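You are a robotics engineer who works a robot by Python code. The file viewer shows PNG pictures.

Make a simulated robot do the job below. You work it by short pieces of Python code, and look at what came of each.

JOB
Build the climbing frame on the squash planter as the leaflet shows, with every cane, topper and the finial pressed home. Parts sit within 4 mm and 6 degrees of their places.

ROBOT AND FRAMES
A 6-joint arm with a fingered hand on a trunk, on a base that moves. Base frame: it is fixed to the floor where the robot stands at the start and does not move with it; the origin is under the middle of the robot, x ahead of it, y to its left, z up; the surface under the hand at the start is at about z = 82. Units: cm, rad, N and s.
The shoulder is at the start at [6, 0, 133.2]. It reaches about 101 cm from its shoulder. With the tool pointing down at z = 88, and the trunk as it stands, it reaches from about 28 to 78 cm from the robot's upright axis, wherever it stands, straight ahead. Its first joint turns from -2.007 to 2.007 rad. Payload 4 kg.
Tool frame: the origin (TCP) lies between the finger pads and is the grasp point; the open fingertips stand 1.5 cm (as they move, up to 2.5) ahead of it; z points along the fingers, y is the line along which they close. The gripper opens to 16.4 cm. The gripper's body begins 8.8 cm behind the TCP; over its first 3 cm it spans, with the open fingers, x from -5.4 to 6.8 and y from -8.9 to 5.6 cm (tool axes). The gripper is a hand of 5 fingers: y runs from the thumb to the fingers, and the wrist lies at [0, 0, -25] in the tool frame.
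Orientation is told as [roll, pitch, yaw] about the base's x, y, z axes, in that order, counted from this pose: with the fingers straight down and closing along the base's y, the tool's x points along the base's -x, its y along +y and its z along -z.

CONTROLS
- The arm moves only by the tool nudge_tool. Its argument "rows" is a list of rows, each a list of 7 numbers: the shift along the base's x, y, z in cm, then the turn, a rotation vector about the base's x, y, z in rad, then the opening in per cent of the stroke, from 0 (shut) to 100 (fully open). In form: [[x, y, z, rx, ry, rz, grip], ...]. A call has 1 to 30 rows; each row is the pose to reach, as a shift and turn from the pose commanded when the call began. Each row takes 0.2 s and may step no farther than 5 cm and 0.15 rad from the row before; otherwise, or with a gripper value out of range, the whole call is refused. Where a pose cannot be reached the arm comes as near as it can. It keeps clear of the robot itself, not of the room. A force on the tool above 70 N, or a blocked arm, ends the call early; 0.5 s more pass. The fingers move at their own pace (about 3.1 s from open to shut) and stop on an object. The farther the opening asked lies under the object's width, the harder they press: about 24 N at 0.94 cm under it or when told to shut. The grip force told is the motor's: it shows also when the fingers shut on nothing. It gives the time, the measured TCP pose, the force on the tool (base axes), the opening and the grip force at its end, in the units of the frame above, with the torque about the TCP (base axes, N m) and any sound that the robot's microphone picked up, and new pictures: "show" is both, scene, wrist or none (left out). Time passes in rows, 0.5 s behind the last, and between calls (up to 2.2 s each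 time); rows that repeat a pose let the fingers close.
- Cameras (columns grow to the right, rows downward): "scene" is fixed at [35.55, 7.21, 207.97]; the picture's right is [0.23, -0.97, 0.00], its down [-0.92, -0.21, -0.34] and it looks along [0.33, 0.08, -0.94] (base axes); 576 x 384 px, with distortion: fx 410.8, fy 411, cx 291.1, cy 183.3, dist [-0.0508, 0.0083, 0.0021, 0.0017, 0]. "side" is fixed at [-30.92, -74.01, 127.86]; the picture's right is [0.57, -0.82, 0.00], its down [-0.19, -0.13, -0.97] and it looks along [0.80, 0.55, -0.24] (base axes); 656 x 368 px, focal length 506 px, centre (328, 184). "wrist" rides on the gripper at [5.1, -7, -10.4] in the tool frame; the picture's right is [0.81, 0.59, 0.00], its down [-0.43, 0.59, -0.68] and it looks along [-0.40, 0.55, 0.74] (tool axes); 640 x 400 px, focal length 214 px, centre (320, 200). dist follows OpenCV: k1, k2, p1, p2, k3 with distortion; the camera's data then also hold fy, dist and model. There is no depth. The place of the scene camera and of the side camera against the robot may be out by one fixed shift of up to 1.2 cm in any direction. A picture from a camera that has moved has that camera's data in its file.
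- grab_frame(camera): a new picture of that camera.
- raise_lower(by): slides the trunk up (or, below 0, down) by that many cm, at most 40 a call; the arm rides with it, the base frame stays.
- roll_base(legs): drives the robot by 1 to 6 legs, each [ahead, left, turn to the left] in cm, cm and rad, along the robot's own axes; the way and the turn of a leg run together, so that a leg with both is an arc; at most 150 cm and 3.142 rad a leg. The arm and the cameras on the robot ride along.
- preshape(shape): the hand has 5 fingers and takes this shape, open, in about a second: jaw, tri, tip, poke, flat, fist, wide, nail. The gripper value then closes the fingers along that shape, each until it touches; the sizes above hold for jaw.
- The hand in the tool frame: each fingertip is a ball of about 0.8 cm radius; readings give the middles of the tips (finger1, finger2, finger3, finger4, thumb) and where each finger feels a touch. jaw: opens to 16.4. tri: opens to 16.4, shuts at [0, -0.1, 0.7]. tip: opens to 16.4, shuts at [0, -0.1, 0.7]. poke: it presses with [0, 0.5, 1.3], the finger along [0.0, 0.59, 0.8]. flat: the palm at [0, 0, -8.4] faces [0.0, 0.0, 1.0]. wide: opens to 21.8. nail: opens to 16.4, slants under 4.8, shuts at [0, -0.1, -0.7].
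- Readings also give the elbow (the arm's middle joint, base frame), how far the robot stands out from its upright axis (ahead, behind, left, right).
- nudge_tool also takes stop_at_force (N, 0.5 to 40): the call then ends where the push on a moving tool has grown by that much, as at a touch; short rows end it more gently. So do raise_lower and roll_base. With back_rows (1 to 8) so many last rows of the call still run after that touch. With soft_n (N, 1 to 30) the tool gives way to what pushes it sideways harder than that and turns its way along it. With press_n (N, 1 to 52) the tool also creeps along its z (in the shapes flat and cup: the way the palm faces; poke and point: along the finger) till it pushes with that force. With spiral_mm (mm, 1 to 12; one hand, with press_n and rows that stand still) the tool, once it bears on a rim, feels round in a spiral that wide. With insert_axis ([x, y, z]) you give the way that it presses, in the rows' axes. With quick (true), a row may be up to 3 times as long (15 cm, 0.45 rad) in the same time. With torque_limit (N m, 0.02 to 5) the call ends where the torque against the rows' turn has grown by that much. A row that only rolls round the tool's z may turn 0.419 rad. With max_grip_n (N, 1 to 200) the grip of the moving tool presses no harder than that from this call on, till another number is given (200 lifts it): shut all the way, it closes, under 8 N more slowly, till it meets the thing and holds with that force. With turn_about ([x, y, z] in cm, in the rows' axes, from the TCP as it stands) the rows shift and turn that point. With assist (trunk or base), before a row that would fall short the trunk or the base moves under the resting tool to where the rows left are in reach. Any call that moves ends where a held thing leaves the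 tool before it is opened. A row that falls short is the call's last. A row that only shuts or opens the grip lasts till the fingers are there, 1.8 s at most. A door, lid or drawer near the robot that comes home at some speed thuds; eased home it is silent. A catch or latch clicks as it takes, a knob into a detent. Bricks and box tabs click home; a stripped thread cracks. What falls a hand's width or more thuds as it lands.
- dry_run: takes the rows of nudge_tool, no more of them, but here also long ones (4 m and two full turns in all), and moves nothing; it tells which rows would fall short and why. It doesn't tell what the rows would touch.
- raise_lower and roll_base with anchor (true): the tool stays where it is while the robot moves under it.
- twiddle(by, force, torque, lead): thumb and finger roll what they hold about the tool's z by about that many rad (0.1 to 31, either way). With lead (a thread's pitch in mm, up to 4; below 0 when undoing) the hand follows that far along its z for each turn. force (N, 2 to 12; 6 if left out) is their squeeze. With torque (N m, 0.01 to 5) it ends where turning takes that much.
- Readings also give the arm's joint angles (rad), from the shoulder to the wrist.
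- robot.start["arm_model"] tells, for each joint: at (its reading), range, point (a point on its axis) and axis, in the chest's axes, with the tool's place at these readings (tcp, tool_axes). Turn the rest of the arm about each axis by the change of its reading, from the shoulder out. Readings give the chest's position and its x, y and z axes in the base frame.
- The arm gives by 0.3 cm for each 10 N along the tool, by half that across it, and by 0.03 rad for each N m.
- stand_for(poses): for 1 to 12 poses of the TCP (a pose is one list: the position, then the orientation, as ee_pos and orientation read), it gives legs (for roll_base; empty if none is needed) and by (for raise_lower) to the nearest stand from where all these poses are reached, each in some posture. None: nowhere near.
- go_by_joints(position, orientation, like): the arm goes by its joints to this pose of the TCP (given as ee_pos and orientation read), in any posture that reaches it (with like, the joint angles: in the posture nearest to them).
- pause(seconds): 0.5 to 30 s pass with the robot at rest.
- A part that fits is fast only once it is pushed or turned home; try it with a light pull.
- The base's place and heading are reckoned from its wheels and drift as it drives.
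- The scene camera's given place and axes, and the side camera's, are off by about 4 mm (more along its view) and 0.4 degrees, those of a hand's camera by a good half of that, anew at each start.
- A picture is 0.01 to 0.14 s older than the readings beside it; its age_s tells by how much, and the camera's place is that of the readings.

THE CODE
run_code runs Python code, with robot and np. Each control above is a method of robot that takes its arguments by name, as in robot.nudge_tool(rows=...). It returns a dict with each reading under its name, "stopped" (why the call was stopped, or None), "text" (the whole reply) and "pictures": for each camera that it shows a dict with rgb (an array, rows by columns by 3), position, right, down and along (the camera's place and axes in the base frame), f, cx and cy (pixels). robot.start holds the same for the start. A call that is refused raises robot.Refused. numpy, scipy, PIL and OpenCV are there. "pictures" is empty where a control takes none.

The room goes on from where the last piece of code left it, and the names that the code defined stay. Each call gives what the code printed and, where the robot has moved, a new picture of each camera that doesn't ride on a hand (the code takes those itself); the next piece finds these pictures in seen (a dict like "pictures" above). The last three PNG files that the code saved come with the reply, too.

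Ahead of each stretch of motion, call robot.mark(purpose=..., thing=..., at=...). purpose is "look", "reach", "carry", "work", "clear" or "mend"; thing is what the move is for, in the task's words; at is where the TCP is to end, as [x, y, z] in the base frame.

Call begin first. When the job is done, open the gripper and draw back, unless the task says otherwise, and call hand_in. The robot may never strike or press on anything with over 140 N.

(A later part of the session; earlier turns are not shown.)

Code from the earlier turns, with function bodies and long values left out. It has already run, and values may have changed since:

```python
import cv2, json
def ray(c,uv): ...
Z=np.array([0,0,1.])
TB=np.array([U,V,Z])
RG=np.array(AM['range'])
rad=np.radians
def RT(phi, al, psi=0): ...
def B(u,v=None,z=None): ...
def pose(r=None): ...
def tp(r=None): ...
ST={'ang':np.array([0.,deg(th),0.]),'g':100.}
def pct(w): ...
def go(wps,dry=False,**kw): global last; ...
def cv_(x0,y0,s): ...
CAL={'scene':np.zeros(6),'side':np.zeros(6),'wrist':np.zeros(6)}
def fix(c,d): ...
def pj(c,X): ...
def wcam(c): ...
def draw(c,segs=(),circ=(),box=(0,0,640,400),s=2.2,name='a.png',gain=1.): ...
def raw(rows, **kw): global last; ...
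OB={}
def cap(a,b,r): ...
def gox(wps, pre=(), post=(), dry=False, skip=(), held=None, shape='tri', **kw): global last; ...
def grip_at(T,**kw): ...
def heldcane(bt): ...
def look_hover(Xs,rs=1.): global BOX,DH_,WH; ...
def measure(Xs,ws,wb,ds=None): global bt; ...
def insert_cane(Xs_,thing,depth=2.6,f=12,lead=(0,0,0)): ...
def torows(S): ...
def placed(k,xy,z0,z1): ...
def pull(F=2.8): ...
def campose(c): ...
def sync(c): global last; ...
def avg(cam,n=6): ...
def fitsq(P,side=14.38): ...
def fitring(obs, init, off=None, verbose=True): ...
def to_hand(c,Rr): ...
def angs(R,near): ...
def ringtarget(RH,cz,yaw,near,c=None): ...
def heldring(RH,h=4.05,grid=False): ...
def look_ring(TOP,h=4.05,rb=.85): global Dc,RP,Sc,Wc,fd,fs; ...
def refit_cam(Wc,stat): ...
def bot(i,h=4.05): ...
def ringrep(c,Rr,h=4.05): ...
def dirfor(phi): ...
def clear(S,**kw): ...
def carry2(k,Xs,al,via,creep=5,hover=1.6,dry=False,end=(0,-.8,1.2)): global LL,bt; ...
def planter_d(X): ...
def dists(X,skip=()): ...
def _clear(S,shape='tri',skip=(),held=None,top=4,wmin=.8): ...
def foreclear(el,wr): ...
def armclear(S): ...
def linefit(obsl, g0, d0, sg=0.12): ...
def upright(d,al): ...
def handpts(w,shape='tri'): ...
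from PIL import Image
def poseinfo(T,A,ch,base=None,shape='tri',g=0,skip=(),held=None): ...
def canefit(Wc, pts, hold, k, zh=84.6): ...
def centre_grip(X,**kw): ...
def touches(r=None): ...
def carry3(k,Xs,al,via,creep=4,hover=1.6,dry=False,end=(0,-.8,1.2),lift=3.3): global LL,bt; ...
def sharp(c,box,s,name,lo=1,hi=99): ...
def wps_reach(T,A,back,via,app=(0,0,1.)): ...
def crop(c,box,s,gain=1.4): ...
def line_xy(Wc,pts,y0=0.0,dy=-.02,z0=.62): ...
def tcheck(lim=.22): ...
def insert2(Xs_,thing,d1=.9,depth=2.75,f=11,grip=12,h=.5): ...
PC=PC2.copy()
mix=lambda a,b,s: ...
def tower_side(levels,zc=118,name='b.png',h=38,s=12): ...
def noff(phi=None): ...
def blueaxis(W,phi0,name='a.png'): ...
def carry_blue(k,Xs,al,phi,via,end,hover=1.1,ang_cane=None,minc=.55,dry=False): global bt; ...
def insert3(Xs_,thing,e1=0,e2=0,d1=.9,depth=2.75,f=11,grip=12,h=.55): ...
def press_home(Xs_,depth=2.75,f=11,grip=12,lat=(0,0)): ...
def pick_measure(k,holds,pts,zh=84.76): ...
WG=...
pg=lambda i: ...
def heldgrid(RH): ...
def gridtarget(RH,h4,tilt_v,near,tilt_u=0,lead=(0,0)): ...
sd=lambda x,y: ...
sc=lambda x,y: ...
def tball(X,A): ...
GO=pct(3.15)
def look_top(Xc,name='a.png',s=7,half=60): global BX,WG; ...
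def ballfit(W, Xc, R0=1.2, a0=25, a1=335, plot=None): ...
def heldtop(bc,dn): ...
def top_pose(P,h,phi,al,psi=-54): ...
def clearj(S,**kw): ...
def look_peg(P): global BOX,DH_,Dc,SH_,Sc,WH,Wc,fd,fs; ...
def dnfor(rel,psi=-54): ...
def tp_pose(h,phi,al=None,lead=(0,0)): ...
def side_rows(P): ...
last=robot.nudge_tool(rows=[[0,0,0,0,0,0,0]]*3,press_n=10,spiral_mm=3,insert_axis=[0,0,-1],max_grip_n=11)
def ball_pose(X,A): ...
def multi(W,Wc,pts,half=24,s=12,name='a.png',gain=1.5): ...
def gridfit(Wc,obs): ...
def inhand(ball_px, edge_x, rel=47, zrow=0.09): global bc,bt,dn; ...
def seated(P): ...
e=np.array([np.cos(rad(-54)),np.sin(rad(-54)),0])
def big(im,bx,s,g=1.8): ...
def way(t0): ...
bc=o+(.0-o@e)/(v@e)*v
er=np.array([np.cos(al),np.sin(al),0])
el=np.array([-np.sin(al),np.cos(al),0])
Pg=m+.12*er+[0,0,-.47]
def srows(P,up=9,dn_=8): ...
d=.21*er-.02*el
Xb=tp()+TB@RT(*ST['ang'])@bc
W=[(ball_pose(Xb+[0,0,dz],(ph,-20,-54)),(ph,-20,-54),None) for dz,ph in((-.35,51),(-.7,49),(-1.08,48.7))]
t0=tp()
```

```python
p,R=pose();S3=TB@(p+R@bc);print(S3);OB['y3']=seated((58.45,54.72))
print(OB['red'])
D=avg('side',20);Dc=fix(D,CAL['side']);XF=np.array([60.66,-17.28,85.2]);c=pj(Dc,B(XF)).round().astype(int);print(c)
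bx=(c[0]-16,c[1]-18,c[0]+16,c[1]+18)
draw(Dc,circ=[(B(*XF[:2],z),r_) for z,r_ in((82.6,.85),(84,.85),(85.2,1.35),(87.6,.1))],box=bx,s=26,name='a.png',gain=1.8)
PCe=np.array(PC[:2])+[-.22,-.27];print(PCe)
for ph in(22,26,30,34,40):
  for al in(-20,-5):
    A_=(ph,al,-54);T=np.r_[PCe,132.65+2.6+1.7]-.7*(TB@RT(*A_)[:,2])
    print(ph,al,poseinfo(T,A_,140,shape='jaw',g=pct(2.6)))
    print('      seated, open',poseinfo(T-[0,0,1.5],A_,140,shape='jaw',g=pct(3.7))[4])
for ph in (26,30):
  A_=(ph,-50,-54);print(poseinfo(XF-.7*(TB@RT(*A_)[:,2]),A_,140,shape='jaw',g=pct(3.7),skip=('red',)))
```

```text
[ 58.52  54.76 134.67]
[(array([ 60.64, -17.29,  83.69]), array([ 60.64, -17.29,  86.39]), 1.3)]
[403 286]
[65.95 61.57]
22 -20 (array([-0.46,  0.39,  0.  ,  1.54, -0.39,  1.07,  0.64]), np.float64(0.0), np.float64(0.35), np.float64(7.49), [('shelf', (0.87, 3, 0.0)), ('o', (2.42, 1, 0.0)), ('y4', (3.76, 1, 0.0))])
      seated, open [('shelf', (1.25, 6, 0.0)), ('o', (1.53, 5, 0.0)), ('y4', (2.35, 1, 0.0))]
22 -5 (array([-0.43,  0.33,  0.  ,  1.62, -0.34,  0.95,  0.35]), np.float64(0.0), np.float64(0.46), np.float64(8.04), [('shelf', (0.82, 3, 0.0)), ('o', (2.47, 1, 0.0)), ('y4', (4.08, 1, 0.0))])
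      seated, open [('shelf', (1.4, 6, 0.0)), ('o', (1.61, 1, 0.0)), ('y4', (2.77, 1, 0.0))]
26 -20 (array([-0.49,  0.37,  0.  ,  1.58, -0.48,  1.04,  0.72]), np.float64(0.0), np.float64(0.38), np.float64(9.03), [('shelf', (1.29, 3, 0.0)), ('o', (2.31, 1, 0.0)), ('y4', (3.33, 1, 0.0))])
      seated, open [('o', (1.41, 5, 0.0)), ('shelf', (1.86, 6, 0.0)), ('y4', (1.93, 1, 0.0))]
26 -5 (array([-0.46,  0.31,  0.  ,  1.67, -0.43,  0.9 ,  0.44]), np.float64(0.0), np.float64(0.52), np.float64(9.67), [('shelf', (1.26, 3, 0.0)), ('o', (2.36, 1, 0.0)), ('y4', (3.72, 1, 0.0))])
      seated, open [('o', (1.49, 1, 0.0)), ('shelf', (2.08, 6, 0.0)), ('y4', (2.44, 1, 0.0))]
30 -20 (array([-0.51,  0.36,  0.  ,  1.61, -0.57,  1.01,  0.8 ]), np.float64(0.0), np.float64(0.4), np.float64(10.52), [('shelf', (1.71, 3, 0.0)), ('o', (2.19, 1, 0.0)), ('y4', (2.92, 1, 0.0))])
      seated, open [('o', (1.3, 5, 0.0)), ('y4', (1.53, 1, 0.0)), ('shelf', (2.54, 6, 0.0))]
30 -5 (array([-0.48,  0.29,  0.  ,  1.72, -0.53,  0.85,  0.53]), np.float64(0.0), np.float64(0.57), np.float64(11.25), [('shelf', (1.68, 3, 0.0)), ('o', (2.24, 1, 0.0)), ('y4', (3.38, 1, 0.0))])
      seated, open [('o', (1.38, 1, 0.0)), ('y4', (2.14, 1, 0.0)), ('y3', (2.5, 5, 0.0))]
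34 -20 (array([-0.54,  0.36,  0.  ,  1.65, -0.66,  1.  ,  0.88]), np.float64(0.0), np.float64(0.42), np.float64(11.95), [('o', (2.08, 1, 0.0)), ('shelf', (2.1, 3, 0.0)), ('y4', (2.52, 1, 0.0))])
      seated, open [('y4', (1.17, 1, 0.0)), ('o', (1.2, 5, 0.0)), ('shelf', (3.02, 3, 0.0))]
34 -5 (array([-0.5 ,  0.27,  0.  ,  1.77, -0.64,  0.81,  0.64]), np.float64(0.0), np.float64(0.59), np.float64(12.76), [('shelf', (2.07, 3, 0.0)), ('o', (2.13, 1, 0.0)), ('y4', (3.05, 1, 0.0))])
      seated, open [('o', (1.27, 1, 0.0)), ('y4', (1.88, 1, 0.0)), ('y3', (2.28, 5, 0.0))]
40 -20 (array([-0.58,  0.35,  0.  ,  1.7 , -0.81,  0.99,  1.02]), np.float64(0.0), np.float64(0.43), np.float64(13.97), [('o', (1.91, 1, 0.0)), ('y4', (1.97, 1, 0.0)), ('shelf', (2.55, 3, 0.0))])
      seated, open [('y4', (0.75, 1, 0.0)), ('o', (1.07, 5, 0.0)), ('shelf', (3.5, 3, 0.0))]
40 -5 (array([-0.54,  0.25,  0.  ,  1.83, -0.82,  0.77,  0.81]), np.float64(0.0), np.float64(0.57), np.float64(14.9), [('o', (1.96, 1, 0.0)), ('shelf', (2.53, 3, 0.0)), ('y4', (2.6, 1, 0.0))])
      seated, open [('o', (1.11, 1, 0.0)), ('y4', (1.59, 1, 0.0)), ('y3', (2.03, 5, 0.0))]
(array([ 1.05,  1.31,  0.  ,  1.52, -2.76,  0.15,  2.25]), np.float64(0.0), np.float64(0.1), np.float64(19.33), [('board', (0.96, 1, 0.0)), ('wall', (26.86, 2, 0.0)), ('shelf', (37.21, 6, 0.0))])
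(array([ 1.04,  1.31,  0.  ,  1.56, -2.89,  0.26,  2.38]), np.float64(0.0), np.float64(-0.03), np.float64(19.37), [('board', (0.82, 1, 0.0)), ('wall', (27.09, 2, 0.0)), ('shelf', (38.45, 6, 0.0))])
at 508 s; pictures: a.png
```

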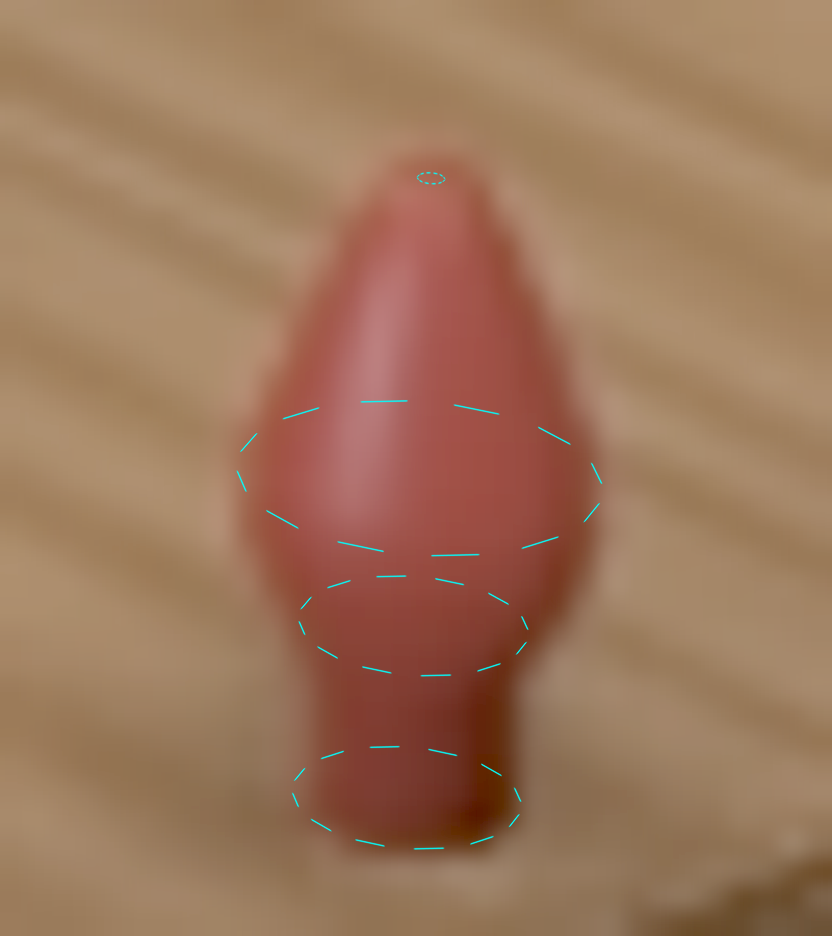

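```python
XF=np.array([60.8,-17.5,85.1])
for al in (-90,-75,-60,-45,-30,-15,0):
  A_=(28,al,-54);print(al,poseinfo(XF-.7*(TB@RT(*A_)[:,2]),A_,140,shape='jaw',g=pct(3.7),skip=('red',)))
print(RG)
h=handpts(2.4,'jaw');print(h[h[:,4]==3][:14].round(2))
```

```text
-90 (array([ 0.91,  1.37,  0.  ,  1.36, -1.31,  0.41,  1.55]), np.float64(0.0), np.float64(1.01), np.float64(17.51), [('board', (0.79, 1, 0.0)), ('wall', (25.11, 2, 0.0)), ('shelf', (35.51, 6, 0.0))])
-75 (array([ 0.95,  1.34,  0.  ,  1.45, -1.74,  0.29,  1.71]), np.float64(0.0), np.float64(1.0), np.float64(18.29), [('board', (0.79, 1, 0.0)), ('wall', (25.46, 2, 0.0)), ('shelf', (36.26, 6, 0.0))])
-60 (array([ 1.  ,  1.32,  0.  ,  1.51, -2.34,  0.22,  2.02]), np.float64(0.0), np.float64(0.52), np.float64(19.14), [('board', (0.79, 1, 0.0)), ('wall', (26.18, 2, 0.0)), ('shelf', (37.2, 6, 0.0))])
-45 (array([ 1.07,  1.31,  0.  ,  1.53, -3.11,  0.19,  2.49]), np.float64(0.0), np.float64(-0.24), np.float64(19.14), [('board', (0.79, 1, 0.0)), ('wall', (27.21, 2, 0.0)), ('shelf', (38.2, 6, 0.0))])
-30 (array([1.13, 1.32, 0.  , 1.51, 2.4 , 0.21, 2.96]), np.float64(0.0), np.float64(0.04), np.float64(19.15), [('board', (0.79, 1, 0.0)), ('wall', (28.17, 3, 0.0)), ('shelf', (38.89, 6, 0.0))])
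-15 (array([ 1.18,  1.34,  0.  ,  1.46,  1.78,  0.28, -2.99]), np.float64(0.0), np.float64(0.02), np.float64(19.16), [('board', (0.79, 1, 0.0)), ('wall', (27.87, 3, 0.0)), ('shelf', (39.34, 6, 0.0))])
0 (array([ 1.22,  1.37,  0.  ,  1.37,  1.34,  0.4 , -2.82]), np.float64(0.0), np.float64(0.18), np.float64(19.19), [('board', (0.79, 1, 0.0)), ('wall', (27.76, 3, 0.0)), ('shelf', (39.52, 6, 0.0))])
[[-1.95  1.95]
 [-0.31  2.71]
 [ 0.    0.  ]
 [ 0.03  2.57]
 [-2.86  2.86]
 [-1.41  1.41]
 [-3.    3.  ]]
[[-2.53  3.48 -8.8   0.9   3.  ]
 [-2.65  3.64 -7.99  0.9   3.  ]
 [-2.77  3.81 -7.18  0.9   3.  ]
 [-2.89  3.98 -6.38  0.9   3.  ]
 [-3.01  4.14 -5.57  0.9   3.  ]
 [-3.13  4.31 -4.76  0.9   3.  ]
 [-3.25  4.47 -3.95  0.9   3.  ]
 [-3.25  4.47 -3.95  0.9   3.  ]
 [-3.04  4.18 -3.48  0.9   3.  ]
 [-2.83  3.89 -3.01  0.9   3.  ]
 [-2.62  3.6  -2.54  0.9   3.  ]
 [-2.41  3.31 -2.07  0.9   3.  ]
 [-2.2   3.02 -1.6   0.9   3.  ]
 [-1.98  2.73 -1.13  0.9   3.  ]]
at 508 s; pictures: none, as the robot has not moved
```

```python
AF=(28,-78,-54);zf=TB@RT(*AF)[:,2];GF=pct(3.9);XF=np.array([60.8,-17.5,85.1])
OB['red']=[cap((60.8,-17.5,83.4),(60.8,-17.5,85),.85),cap((60.8,-17.5,85.1),(60.8,-17.5,85.1),1.37),cap((60.8,-17.5,85.1),(60.8,-17.5,86.3),.92),cap((60.8,-17.5,86),(60.8,-17.5,87.5),.45)]
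TG=XF-.68*zf;S1=TG-3.2*zf+[0,0,2.6];hd=er.copy()
def way(t0):
    return [(t0-1.9*hd+[0,0,2.0],None,None,1.5),(t0+[-1,-6,4],(46,-26,-54),None),((62,32,127),(42,-40,-54),None),((61,2,103),(34,-65,-54),GF),(S1,AF,GF)]
robot.mark(purpose='clear',thing='yellow topper',at=B(tp()+[0,0,.4]).tolist())
r=raw([[0,0,.55,0],[0,0,.8,GO],[0,0,.92,GO],[0,0,.92,GO]])
W=way(tp());S=gox(W,dry=True,shape='jaw');cl=clear(S[4:],shape='jaw');print(cl)
c0=clear(S[:5],shape='jaw');print(c0)
assert cl[0][1][0]>1.2 and c0[0][1][0]>.2 and r['grip_width']>2.7
robot.mark(purpose='reach',thing='red finial',at=B(S1).tolist())
r=gox(W,shape='jaw')
def look_fin(X,s=7,half=65):
    global WG,BX
    WG=avg('wrist',8);Wc=wcam(WG);c=pj(Wc,B(X)).round().astype(int);BX=(c[0]-half,c[1]-half,c[0]+half,c[1]+half)
    im=crop(WG,BX,s,1.4).copy();o=np.array(Wc['position']);v=B(X)-o;v/=np.linalg.norm(v);e1=np.cross(v,Z);e1/=np.linalg.norm(e1);e2=np.cross(v,e1)
    P=lambda X:tuple(np.round((pj(Wc,X)-BX[:2]+.5)*s*16-8).astype(int))
    for t in np.linspace(0,2*np.pi,16,endpoint=False):
        for C,r_ in((B(X),1.37),(B(X)+2.45*Z,.35)): cv2.line(im,P(C+r_*(np.cos(t)*e1+np.sin(t)*e2)),P(C+r_*(np.cos(t+.2)*e1+np.sin(t+.2)*e2)),(0,255,255),1,cv2.LINE_AA,4)
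        f=lambda t:B(X)+[.82*np.cos(t),.82*np.sin(t),-2.35]
        cv2.line(im,P(f(t)),P(f(t+.2)),(255,0,255),1,cv2.LINE_AA,4)
    Image.fromarray(im).save('a.png');print('pred centre',(pj(Wc,B(X))-BX[:2]+.5)*s,'range',np.linalg.norm(B(X)-o))
look_fin(XF)
```

```text
t 509.3 uvz [ 58.09  54.91 135.68]  rot err [-0.14 -0.22 -0.04] F [ 0.4 -0.3  1.3] T [-0.03 -0.01  0.02] w 3.17 gf 0.1 
    joints allow a turn about the tool's z of: [1.571, -4.363]
rows 24 maxdq 0.12 lim [1.03 0.3  0.19 0.89 0.39 0.88] j6 [0.32 1.03] clear [('y3', (0.48, 5, 0.0)), ('o', (1.73, 1, 0.0)), ('b3', (2.61, 1, 0.0)), ('red', (3.03, 1, 23.0)), ('forearm-shelf', (13.55, 0, 0))]
[('red', (3.03, 1, 19.0)), ('y3', (4.11, 1, 0.0)), ('o', (5.54, 1, 0.0)), ('b3', (5.95, 1, 0.0)), ('forearm-shelf', (13.55, 0, 0))]
[('y3', (0.48, 5, 0.0)), ('o', (1.73, 1, 0.0)), ('b3', (2.61, 1, 0.0)), ('y4', (7.99, 2, 0.0)), ('forearm-shelf', (18.65, 0, 0))]
rows 24 maxdq 0.12 lim [1.03 0.3  0.19 0.89 0.39 0.88] j6 [0.32 1.03] clear [('y3', (0.48, 5, 0.0)), ('o', (1.73, 1, 0.0)), ('b3', (2.61, 1, 0.0)), ('red', (3.03, 1, 23.0)), ('forearm-shelf', (13.55, 0, 0))]
t 514.7 uvz [ 60.4  -15.84  91.11] err [-0.02 -0.12 -0.02] rot err [-0.04 -0.13  0.04] F [ 0.4 -0.3  0.1] T [-0.01  0.01  0.03] w 3.78 gf 0.0 
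    joints allow a turn about the tool's z of: [1.222, -4.712]
pred centre [456.87 459.84] range 17.95000488286431
at 515 s; pictures: scene, side, a.png
```

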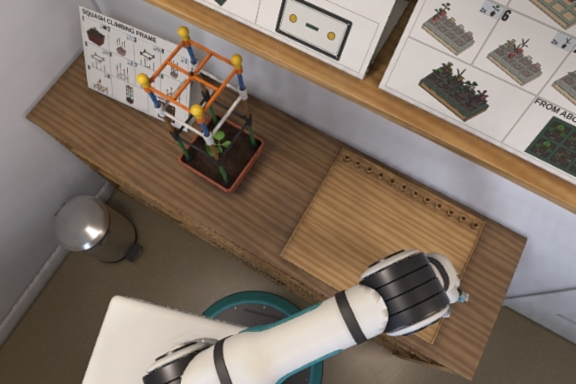

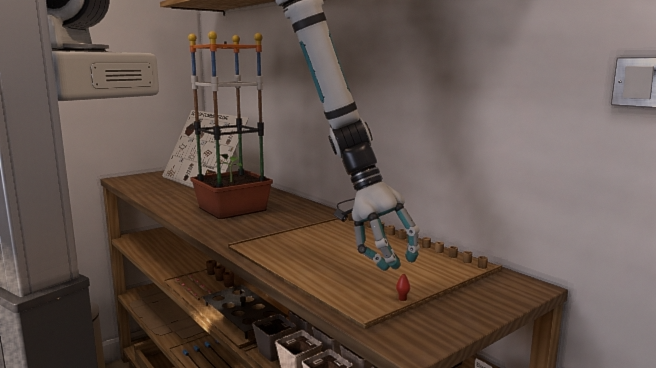

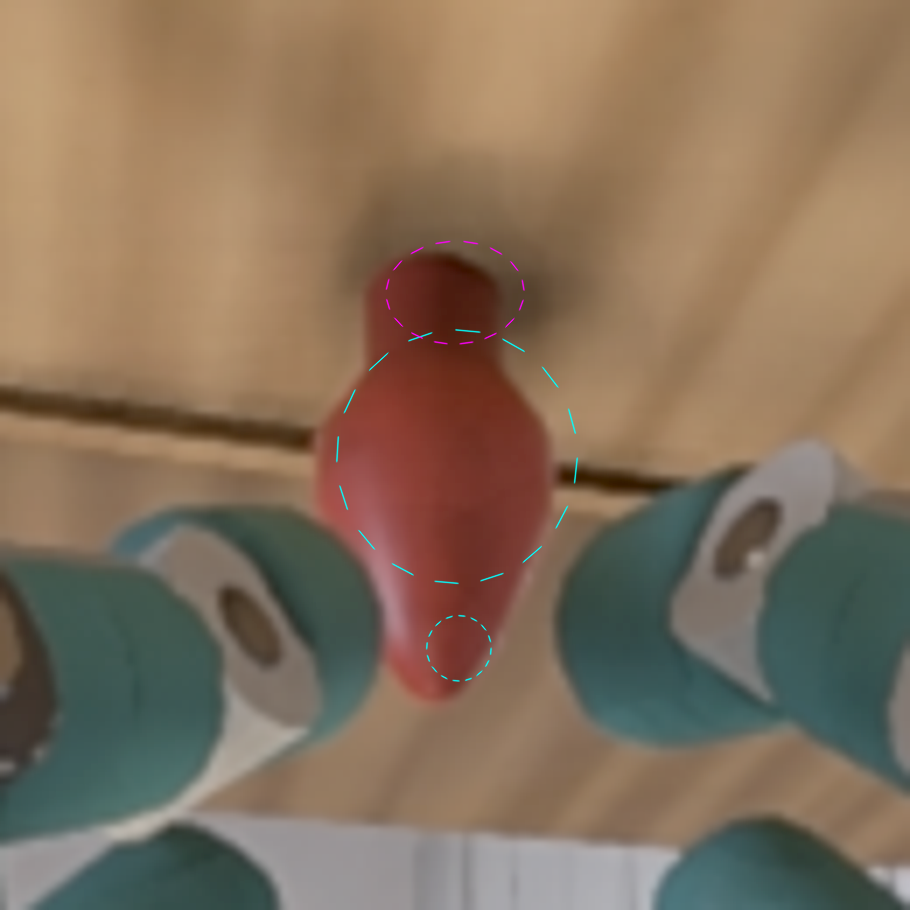

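```python
cw=cv_(BX[0],BX[1],7);Wc_=wcam(WG);o,v=ray(Wc_,cw(433,303));Xb=TB@(o+v*(82.78-o[2])/v[2]);print(Xb)
o,v=ray(Wc_,cw(435,470));X=TB@(o+v*(85.15-o[2])/v[2]);print(X)
XF=np.r_[(Xb[:2]+X[:2])/2,85.15];TG=XF+[0,0,.15]-.68*zf
robot.mark(purpose='reach',thing='red finial',at=B(TG).tolist())
r=gox([(TG-2.2*zf+[0,0,.5],None,None),(TG,None,None)],shape='jaw',skip=('red',),vmax=1.5,blend=1.2,stop_at_force=3)
look_fin(XF)
D=avg('side',10);Dc=fix(D,CAL['side']);c=pj(Dc,B(XF)).round().astype(int);p,R=pose()
tips=[p+R@np.array(t) for t in last['fingertips']]
draw(Dc,circ=[(t,.8) for t in tips]+[(B(XF),1.37),(B(XF)-2.35*Z,.82)],box=(c[0]-22,c[1]-22,c[0]+22,c[1]+18),s=22,name='b.png',gain=1.8)
```

```text
[ 60.56 -17.65  82.78]
[ 60.58 -17.66  85.15]
rows 4 maxdq 0.04 lim [1.01 1.37 0.95 1.17 1.09 1.27] j6 [0.31 0.32] clear [('board', (0.93, 1, 3.0)), ('forearm-shelf', (17.6, 0, 0)), ('wall', (25.52, 2, 3.0)), ('shelf', (32.29, 6, 0.0)), ('planter', (53.59, 7, 0.0))]
t 517.9 uvz [ 60.53 -17.14  85.79] err [ 0.03  0.2  -0.11] rot err [-0.04 -0.13  0.04] F [ 0.72 -0.31 -0.1 ] T [ 0.02 -0.01  0.03] w 3.78 gf 0.1 
    joints allow a turn about the tool's z of: [1.222, -4.712]
pred centre [457.79 461.34] range 14.237797988176505
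at 518 s; pictures: scene, side, a.png, b.png
```

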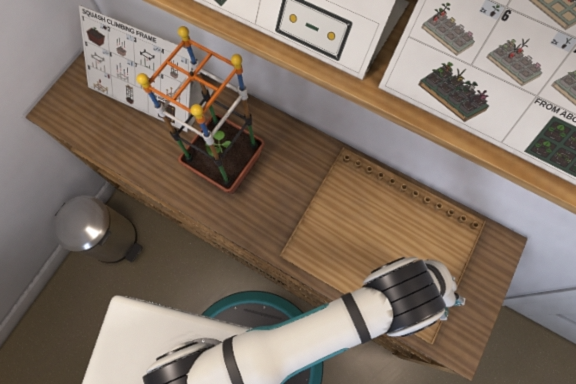

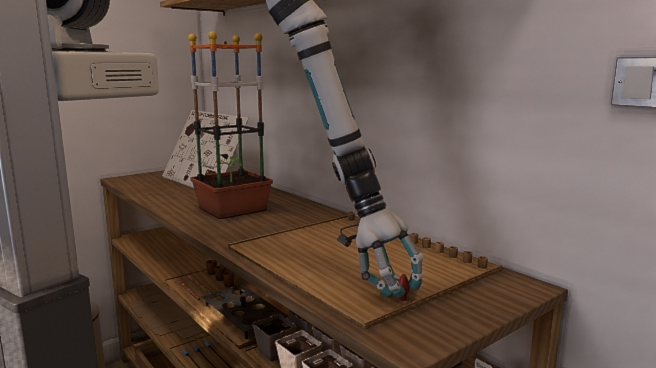

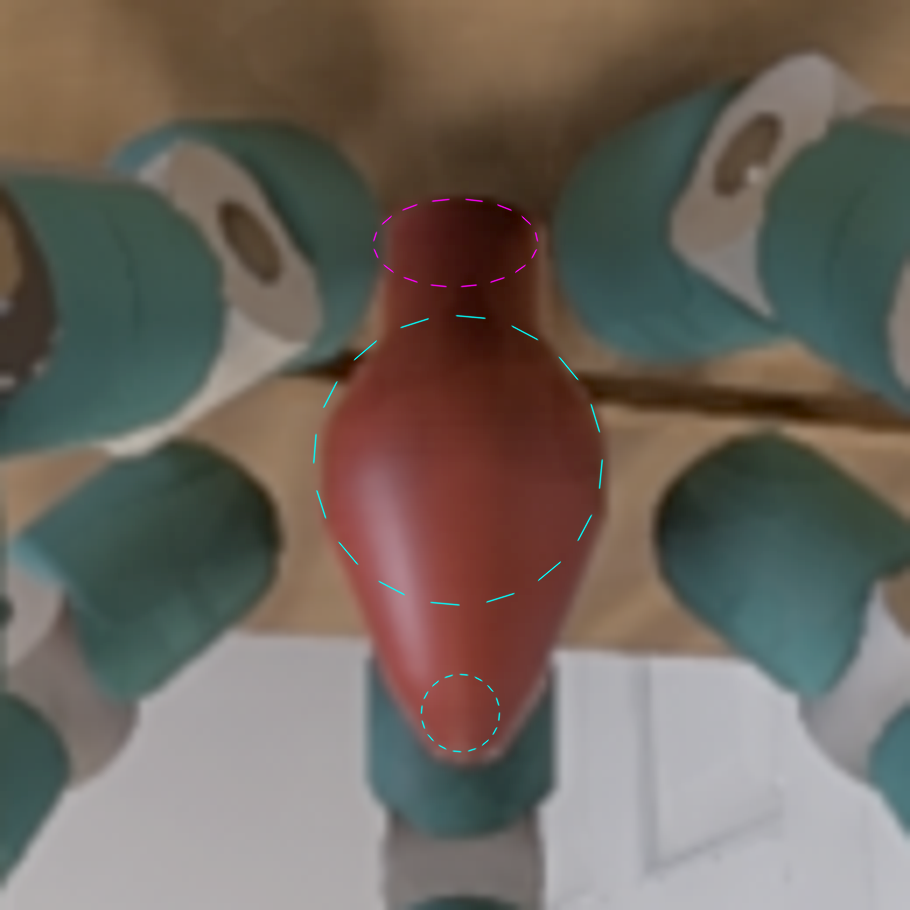

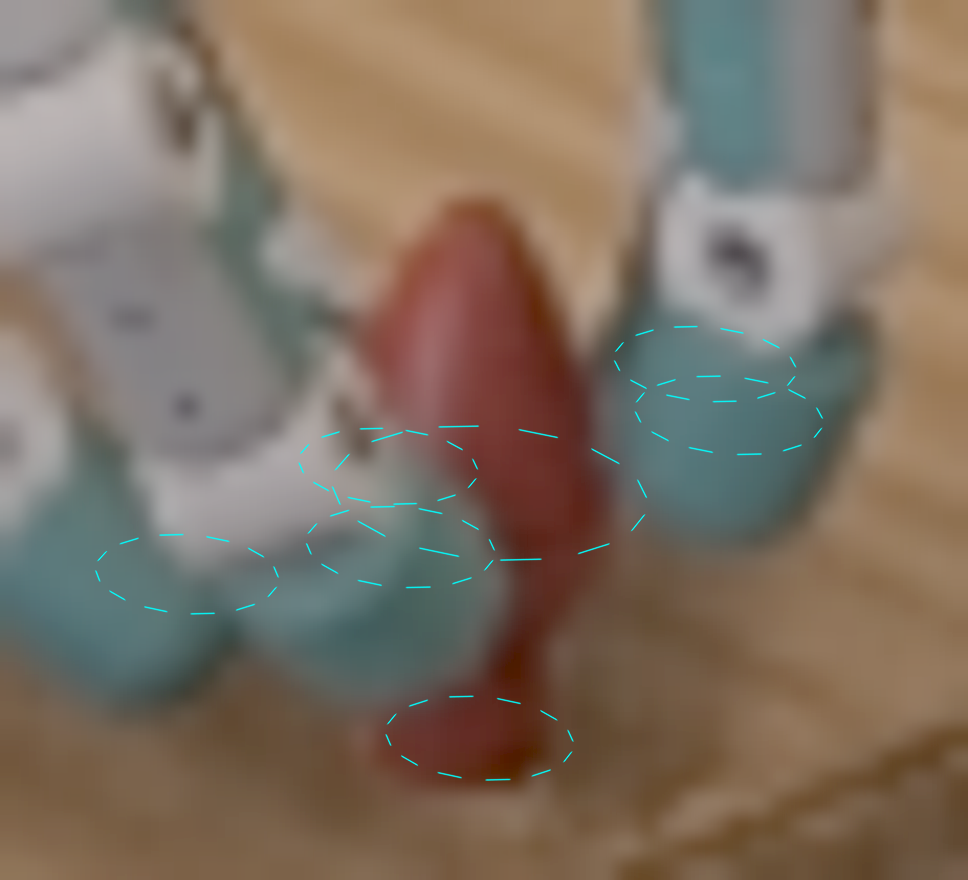

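```python
Wc_=wcam(WG);o,v=ray(Wc_,cv_(BX[0],BX[1],7)(464,464));Xb=o+v*14.25;p,R=pose();print(TB@Xb,R.T@(Xb-p))
d=TB@(Xb-p-R@np.array([.03,.02,.68]));print(d)
robot.mark(purpose='reach',thing='red finial',at=B(tp()+d).tolist())
r=raw([[d[0]*.7,d[1]*.7,d[2]*.7,GF*.8],[*d,0],[*d,0],[*d,0],[*d,0],[*d,0],[*d,0]],max_grip_n=7)
look_fin(TB@Xb)
D=avg('side',10);Dc=fix(D,CAL['side']);c=pj(Dc,B(XF)).round().astype(int);p,R=pose()
draw(Dc,circ=[(B(XF),1.37),(B(XF)-2.35*Z,.82)],box=(c[0]-22,c[1]-22,c[0]+22,c[1]+18),s=22,name='b.png',gain=1.8)
```

```text
[ 60.63 -17.66  85.17] [-0.07  0.09  0.83]
[-0.   -0.18 -0.08]
t 520.0 uvz [ 60.43 -17.36  85.83]  rot err [-0.04 -0.13  0.04] F [-0.23 -0.28  0.7 ] T [-0.   -0.02  0.02] w 2.36 gf 6.8 
    mean force: [-0.08, -0.04, 0.2]
    touch: [[1.34, -0.57, 0.4], [0.76, 1.15, 0.6], [-0.84, 1.18, 0.51], [-1.26, -0.35, 0.65], [-0.02, -1.28, 0.57]]
    joints allow a turn about the tool's z of: [1.222, -4.712]
pred centre [458.9  457.41] range 14.097969246647576
at 520 s; pictures: scene, side, a.png, b.png
```

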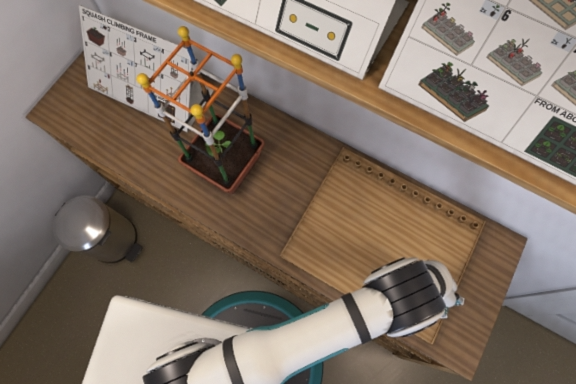

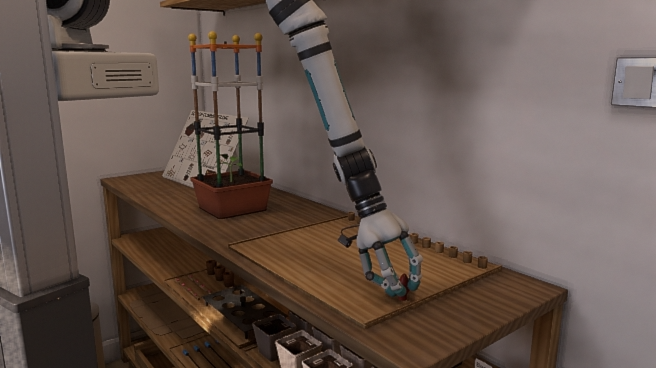

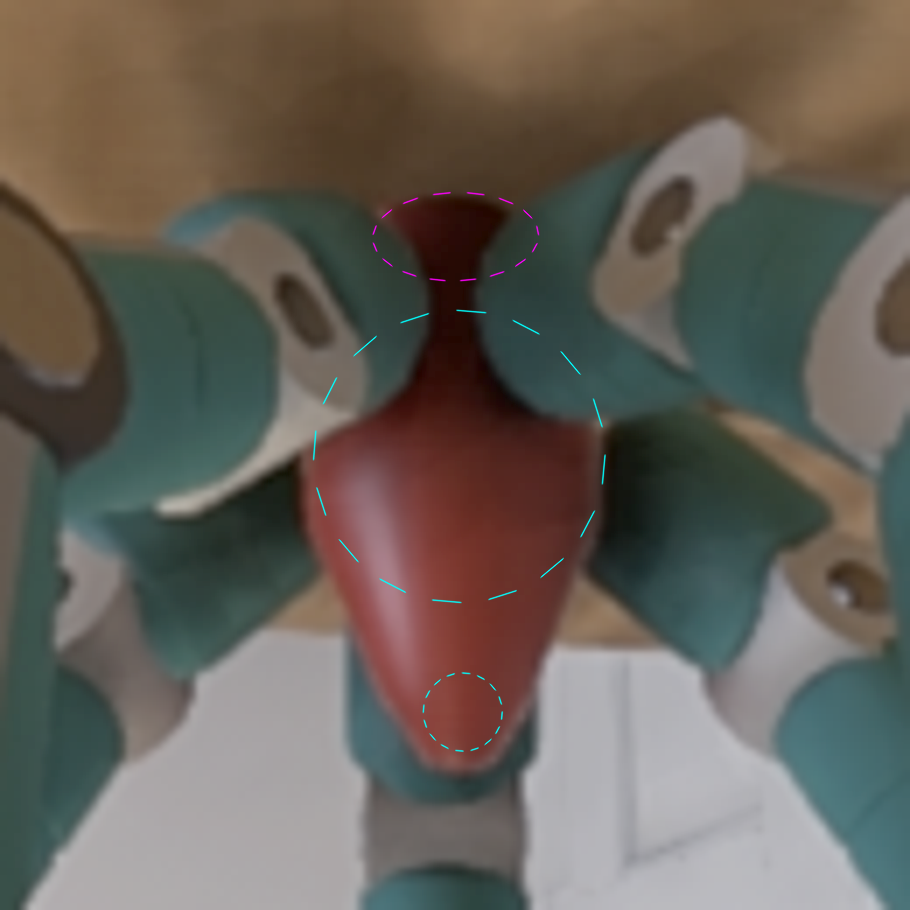

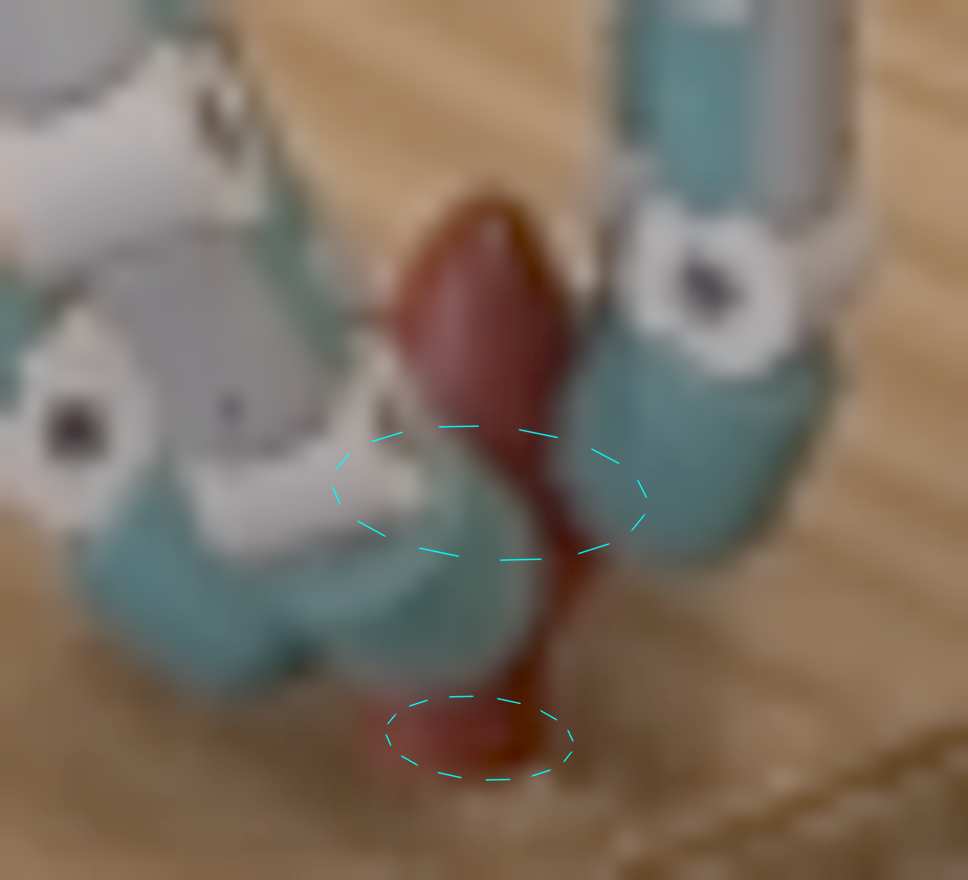

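```python
p,R=pose();cw=cv_(BX[0],BX[1],7);o,v=ray(wcam(WG),cw(451,464));o=R.T@(o-p);v=R.T@v
bc=o+(.0-o@e)/(v@e)*v;dn=dnfor(29.5);bt=bc+2.35*dn;print(bc,dn,bt)
HF=np.array([[*bc,1.37,9],[*(bc+1.55*dn),.82,9],[*(bc-1.2*dn),.92,9],[*(bc-2.45*dn),.4,9]])
OB.pop('red',None)
PEG=133.72;PCe=np.array([65.98,61.62])
TH,AH=top_pose(PCe,.55,29.5,-15);t0=tp();print(TH)
W=[(t0+[0,.3,4],None,None,2),((60.5,2,104),(29,-65,-54),None),((59.5,32,130),(30,-40,-54),None),((58,48,141.5),(32,-25,-54),None),((59,60.5,141),(33,-17,-54),None,3),(TH+[-2,.2,.8],(32,-15,-54),None,2),(TH,AH,None,1.0)]
S=gox(W,dry=True,shape='jaw',held=HF);cl=clear(S[2:-3],shape='jaw',held=HF);print(cl)
print(clear(S[-5:],shape='jaw'))
```

```text
[0.05 0.04 0.58] [ 0.29 -0.4   0.87] [ 0.73 -0.9   2.63]
[ 65.69  61.63 137.13]
rows 31 maxdq 0.15 lim [1.01 0.25 0.19 0.99 0.38 1.04] j6 [0.31 1.03] clear [('o', (0.62, 9, 30.0)), ('board', (2.0, 9, 0.0)), ('shelf', (2.14, 3, 30.0)), ('y3', (2.35, 9, 23.3)), ('forearm-shelf', (10.6, 0, 0))]
[('y3', (2.35, 9, 21.3)), ('o', (3.45, 9, 25.0)), ('shelf', (4.08, 3, 25.0)), ('y4', (4.16, 1, 25.0)), ('forearm-shelf', (13.38, 0, 0))]
[('o', (1.76, 1, 4.0)), ('shelf', (2.14, 3, 4.0)), ('y4', (3.18, 1, 2.7)), ('y3', (4.67, 5, 4.0)), ('forearm-shelf', (10.6, 0, 0))]
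at 520 s; pictures: none, as the robot has not moved
```

```python
S=gox(W,dry=True,shape='jaw',held=HF,vmax=4.45);assert len(S)<=30
robot.mark(purpose='carry',thing='red finial',at=B(TH).tolist())
r=gox(W,shape='jaw',held=HF,vmax=4.45)
look_peg(PCe);srows(PCe,20,9)
```

```text
rows 30 maxdq 0.16 lim [1.01 0.25 0.19 0.99 0.38 1.04] j6 [0.31 1.03] clear [('o', (0.62, 9, 29.0)), ('board', (1.99, 9, 0.0)), ('shelf', (2.14, 3, 29.0)), ('y3', (2.34, 9, 22.3)), ('forearm-shelf', (10.6, 0, 0))]
rows 30 maxdq 0.16 lim [1.01 0.25 0.19 0.99 0.38 1.04] j6 [0.31 1.03] clear [('o', (0.62, 9, 29.0)), ('board', (1.99, 9, 0.0)), ('shelf', (2.14, 3, 29.0)), ('y3', (2.34, 9, 22.3)), ('forearm-shelf', (10.6, 0, 0))]
t 527.0 uvz [ 65.8   61.64 137.01] err [ 0.11  0.01 -0.12] rot err [ 0.04 -0.04  0.08] F [-0.86 -0.26  0.2 ] T [ 0.03 -0.02  0.03] w 2.27 gf 6.8 
    touch: [[1.24, -0.37, 0.51], [0.78, 1.24, 0.54], [-0.85, 1.33, 0.47], [-1.24, -0.32, 0.65], [0.03, -1.16, 0.59]]
    joints allow a turn about the tool's z of: [2.269, -3.665]
mouth-peg (model) [0.1  0.03 0.47] px peg [502.79 376.56] px mouth [510.9  443.47] px ball [514.29 762.86]
    [218 219 220 221 222 223 224 225 226 227 228 229 230 231]
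20 [ 52  54  49  42  56  55  48  62  64  56  51  92 103  89]
21 [52 55 51 43 45 62 49 59 67 59 40 73 89 83]
22 [48 54 48 46 48 51 48 52 67 61 46 52 83 79]
23 [51 48 46 39 36 37 50 50 68 59 52 74 89 63]
24 [ 56  51  71  41  29  49  77  79 100  82  90  85  79  60]
25 [ 89 102 104  47  26  44  71  52  86  88  84  74  65  53]
26 [97 87 84 37 19 34 76 38 68 75 68 56 39 47]
27 [87 74 49 23 18 18 48 58 74 67 53 33 24 40]
28 [84 74 34 19 17 13 31 43 59 44 35 29 27 39]
29 [75 70 33 15 15 15 34 35 47 49 42 42 35 34]
30 [83 66 44 29 13 12 29 31 34 37 37 33 27 31]
31 [68 52 37 40 31 13 20 31 32 35 36 29 27 56]
32 [57 45 37 36 38 25 12 30 33 36 33 24 41 89]
33 [45 43 40 37 36 35 11 16 30 32 37 43 77 97]
34 [42 43 43 41 40 37 12 10 17 34 81 98 96 95]
35 [39 42 42 42 39 33 14 13 18 54 98 98 94 93]
36 [37 38 39 40 34 26 14 15 25 68 99 95 93 94]
37 [28 37 43 44 31 26 21 16 27 67 98 95 94 94]
38 [54 66 91 96 42 31 22 19 19 54 97 96 94 94]
39 [ 95  95  98 100  49  40  41  42  37  55  96  96  95  95]
40 [ 93  93  93  96  88  93  97 101  98  94  97  95  94  94]
41 [ 91  92  92  93  96 100  66  59  80 100  96  95  95  94]
42 [ 93  93  93  93  97 103  37  18  52 102  97  95  94  94]
43 [ 96  96  96  96  99 103  41  26  52 101  99  97  98  97]
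44 [69 70 72 72 76 80 65 68 69 85 83 81 81 79]
45 [53 54 55 56 58 60 60 61 60 61 60 60 61 60]
46 [53 56 56 57 58 61 61 61 62 61 61 62 61 61]
47 [47 55 56 52 44 49 47 50 55 48 45 43 46 50]
48 [82 77 71 55 45 45 39 40 44 48 49 44 44 45]
at 527 s; pictures: scene, side, a.png, b.png, c.png
```

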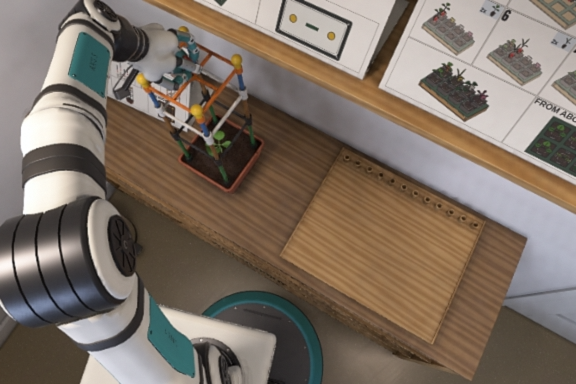

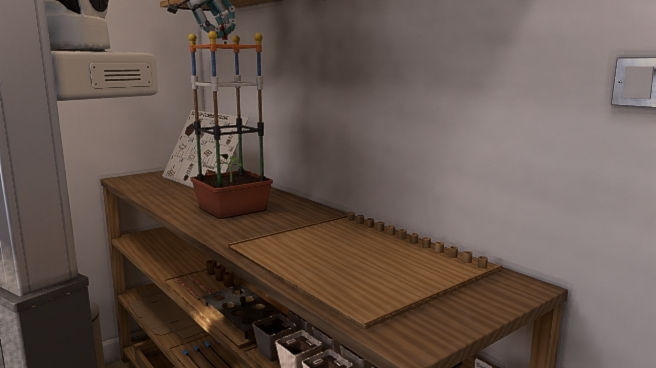

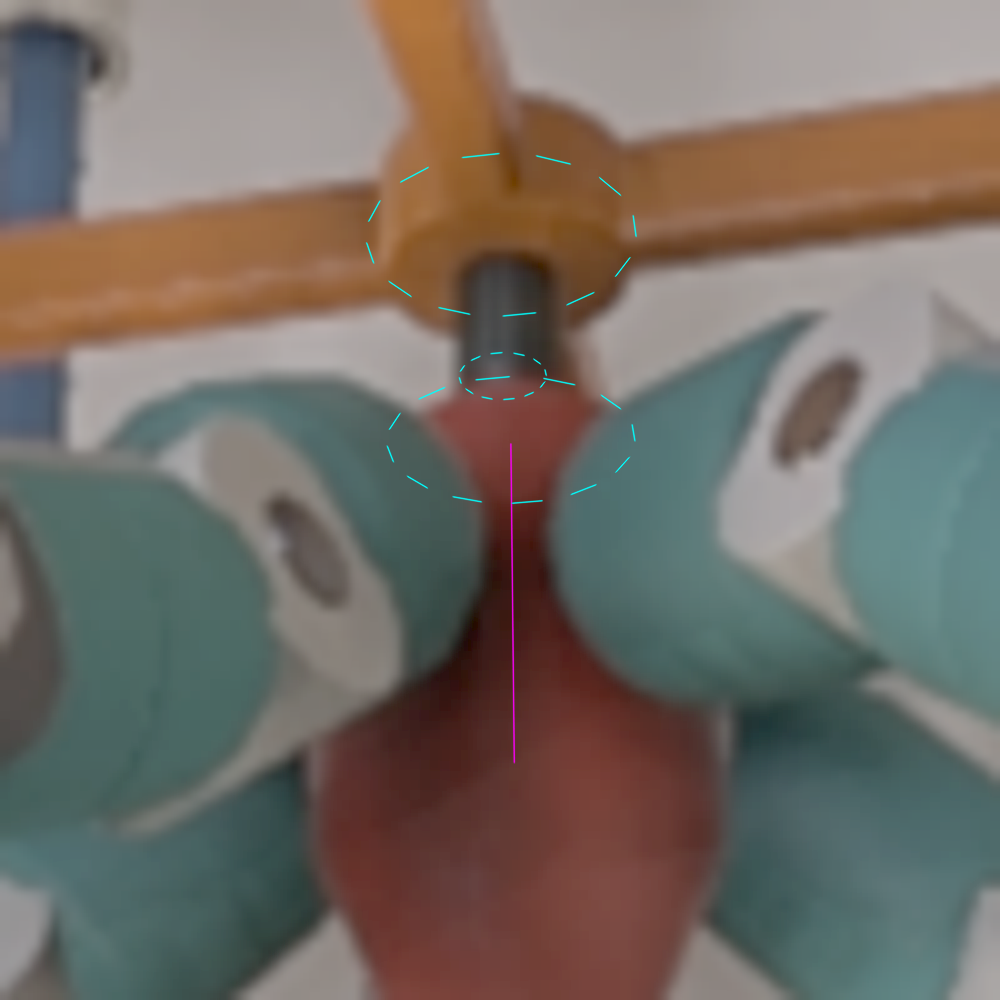

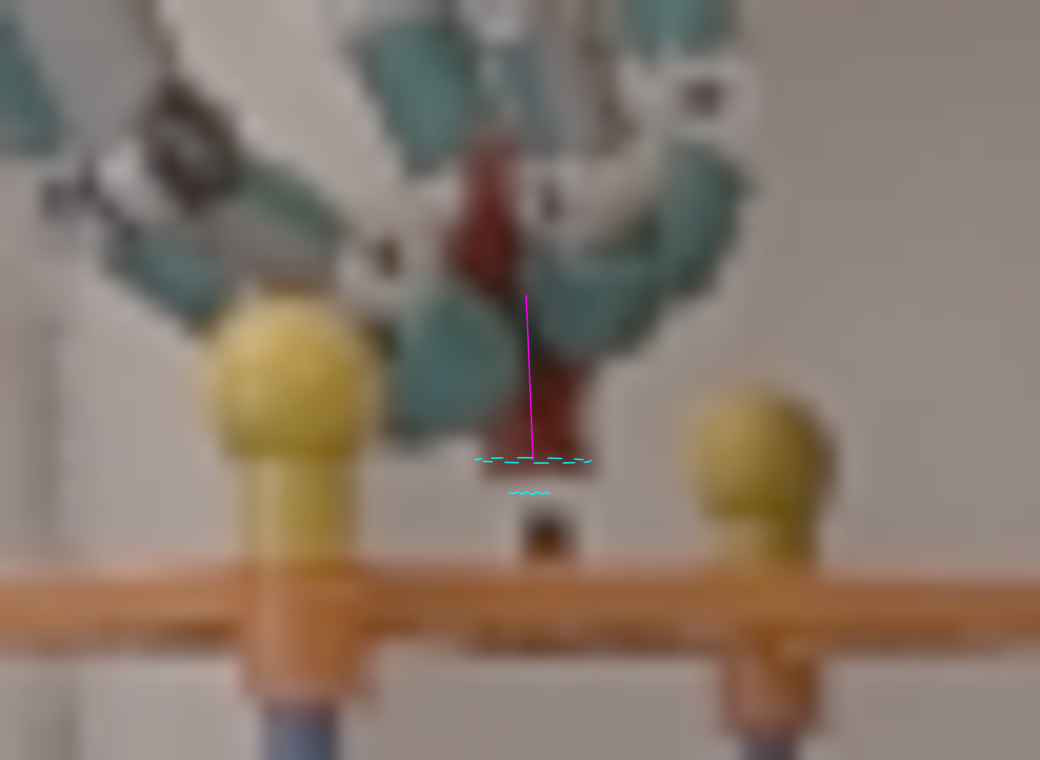

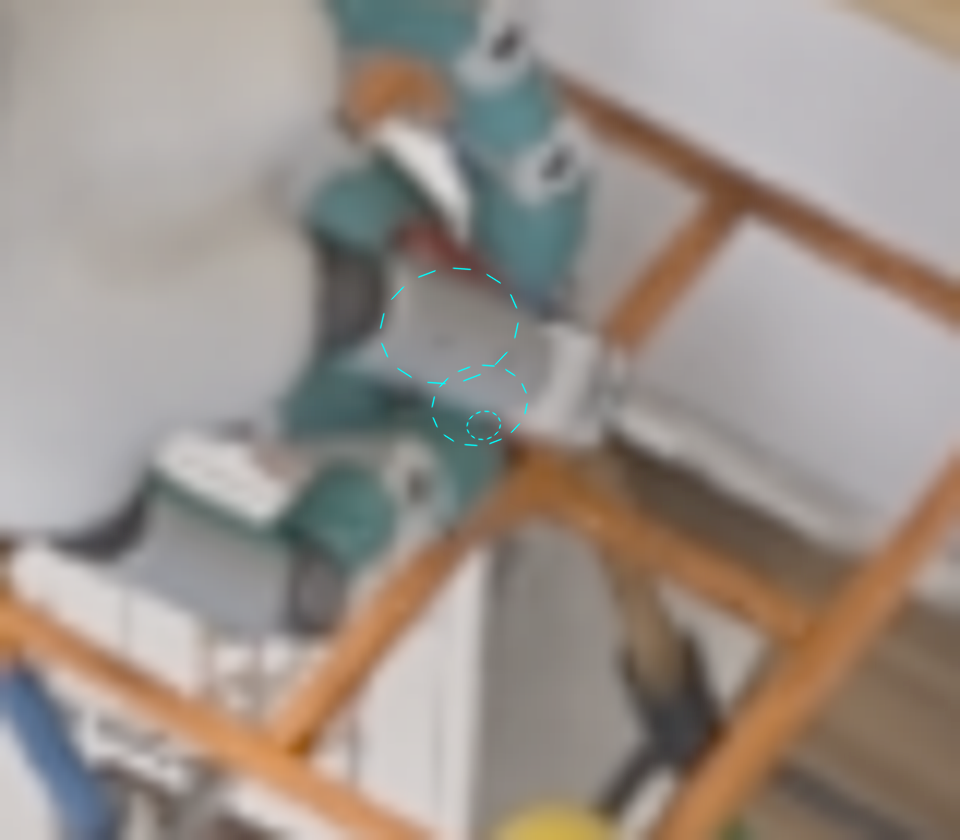

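```python
al=rad(-15);er=np.array([np.cos(al),np.sin(al),0]);el=np.array([-np.sin(al),np.cos(al),0])
t0=tp();d=.12*er-.035*el
robot.mark(purpose='carry',thing='red finial',at=B(t0+d+[0,0,-.9]).tolist())
r=raw([[d[0],d[1],-.15,0],[d[0],d[1],-.4,0],[d[0],d[1],-.65,0],[d[0],d[1],-.9,0]],stop_at_force=3.5)
print(tp()-t0)
look_peg(PCe);srows(PCe,6,6)
```

```text
t 528.1 uvz [ 65.88  61.47 136.22]  rot err [ 0.04 -0.04  0.08] F [ 0.12 -0.38 -1.  ] T [-0.   -0.02  0.  ] w 2.27 gf 6.9 
    touch: [[1.3, -0.36, 0.54], [0.83, 1.23, 0.63], [-0.9, 1.34, 0.46], [-1.16, -0.35, 0.61], [0.01, -1.25, 0.61]]
    joints allow a turn about the tool's z of: [2.269, -3.665]
[ 0.1  -0.18 -0.83]
mouth-peg (model) [ 0.14 -0.05 -0.38] px peg [504.02 422.79] px mouth [500.9  383.47] px ball [504.29 702.86]
    [218 219 220 221 222 223 224 225 226 227 228 229 230 231]
34 [64 64 37 35 41 22 10 36 35 34 33 29 22 39]
35 [52 50 37 34 35 38 13 21 34 34 32 25 28 57]
36 [ 47  42  40  37  35  35  22   7  18  30  31  45  72 100]
37 [ 36  40  41  41  40  38  30  11   7  20  63 108 104 102]
38 [ 32  38  39  41  41  33  17   7   8  36  98 106 100 100]
39 [ 28  34  34  35  35  30  11   8   8  36 100 101  98  99]
40 [ 30  33  35  41  47  29  19  13   8  35  97 100  98  98]
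41 [ 83  72  75  93  72  32  27  18   9  32  95 100  98  98]
42 [90 89 89 91 77 47 30 24 22 48 92 99 97 98]
43 [ 91  91  90  90  94  96  41  25  52 105 105 101 100  99]
44 [68 70 72 72 77 82 67 68 69 85 85 82 82 80]
45 [54 55 56 57 58 60 60 61 61 61 60 61 61 61]
at 528 s; pictures: scene, side, a.png, b.png, c.png
```

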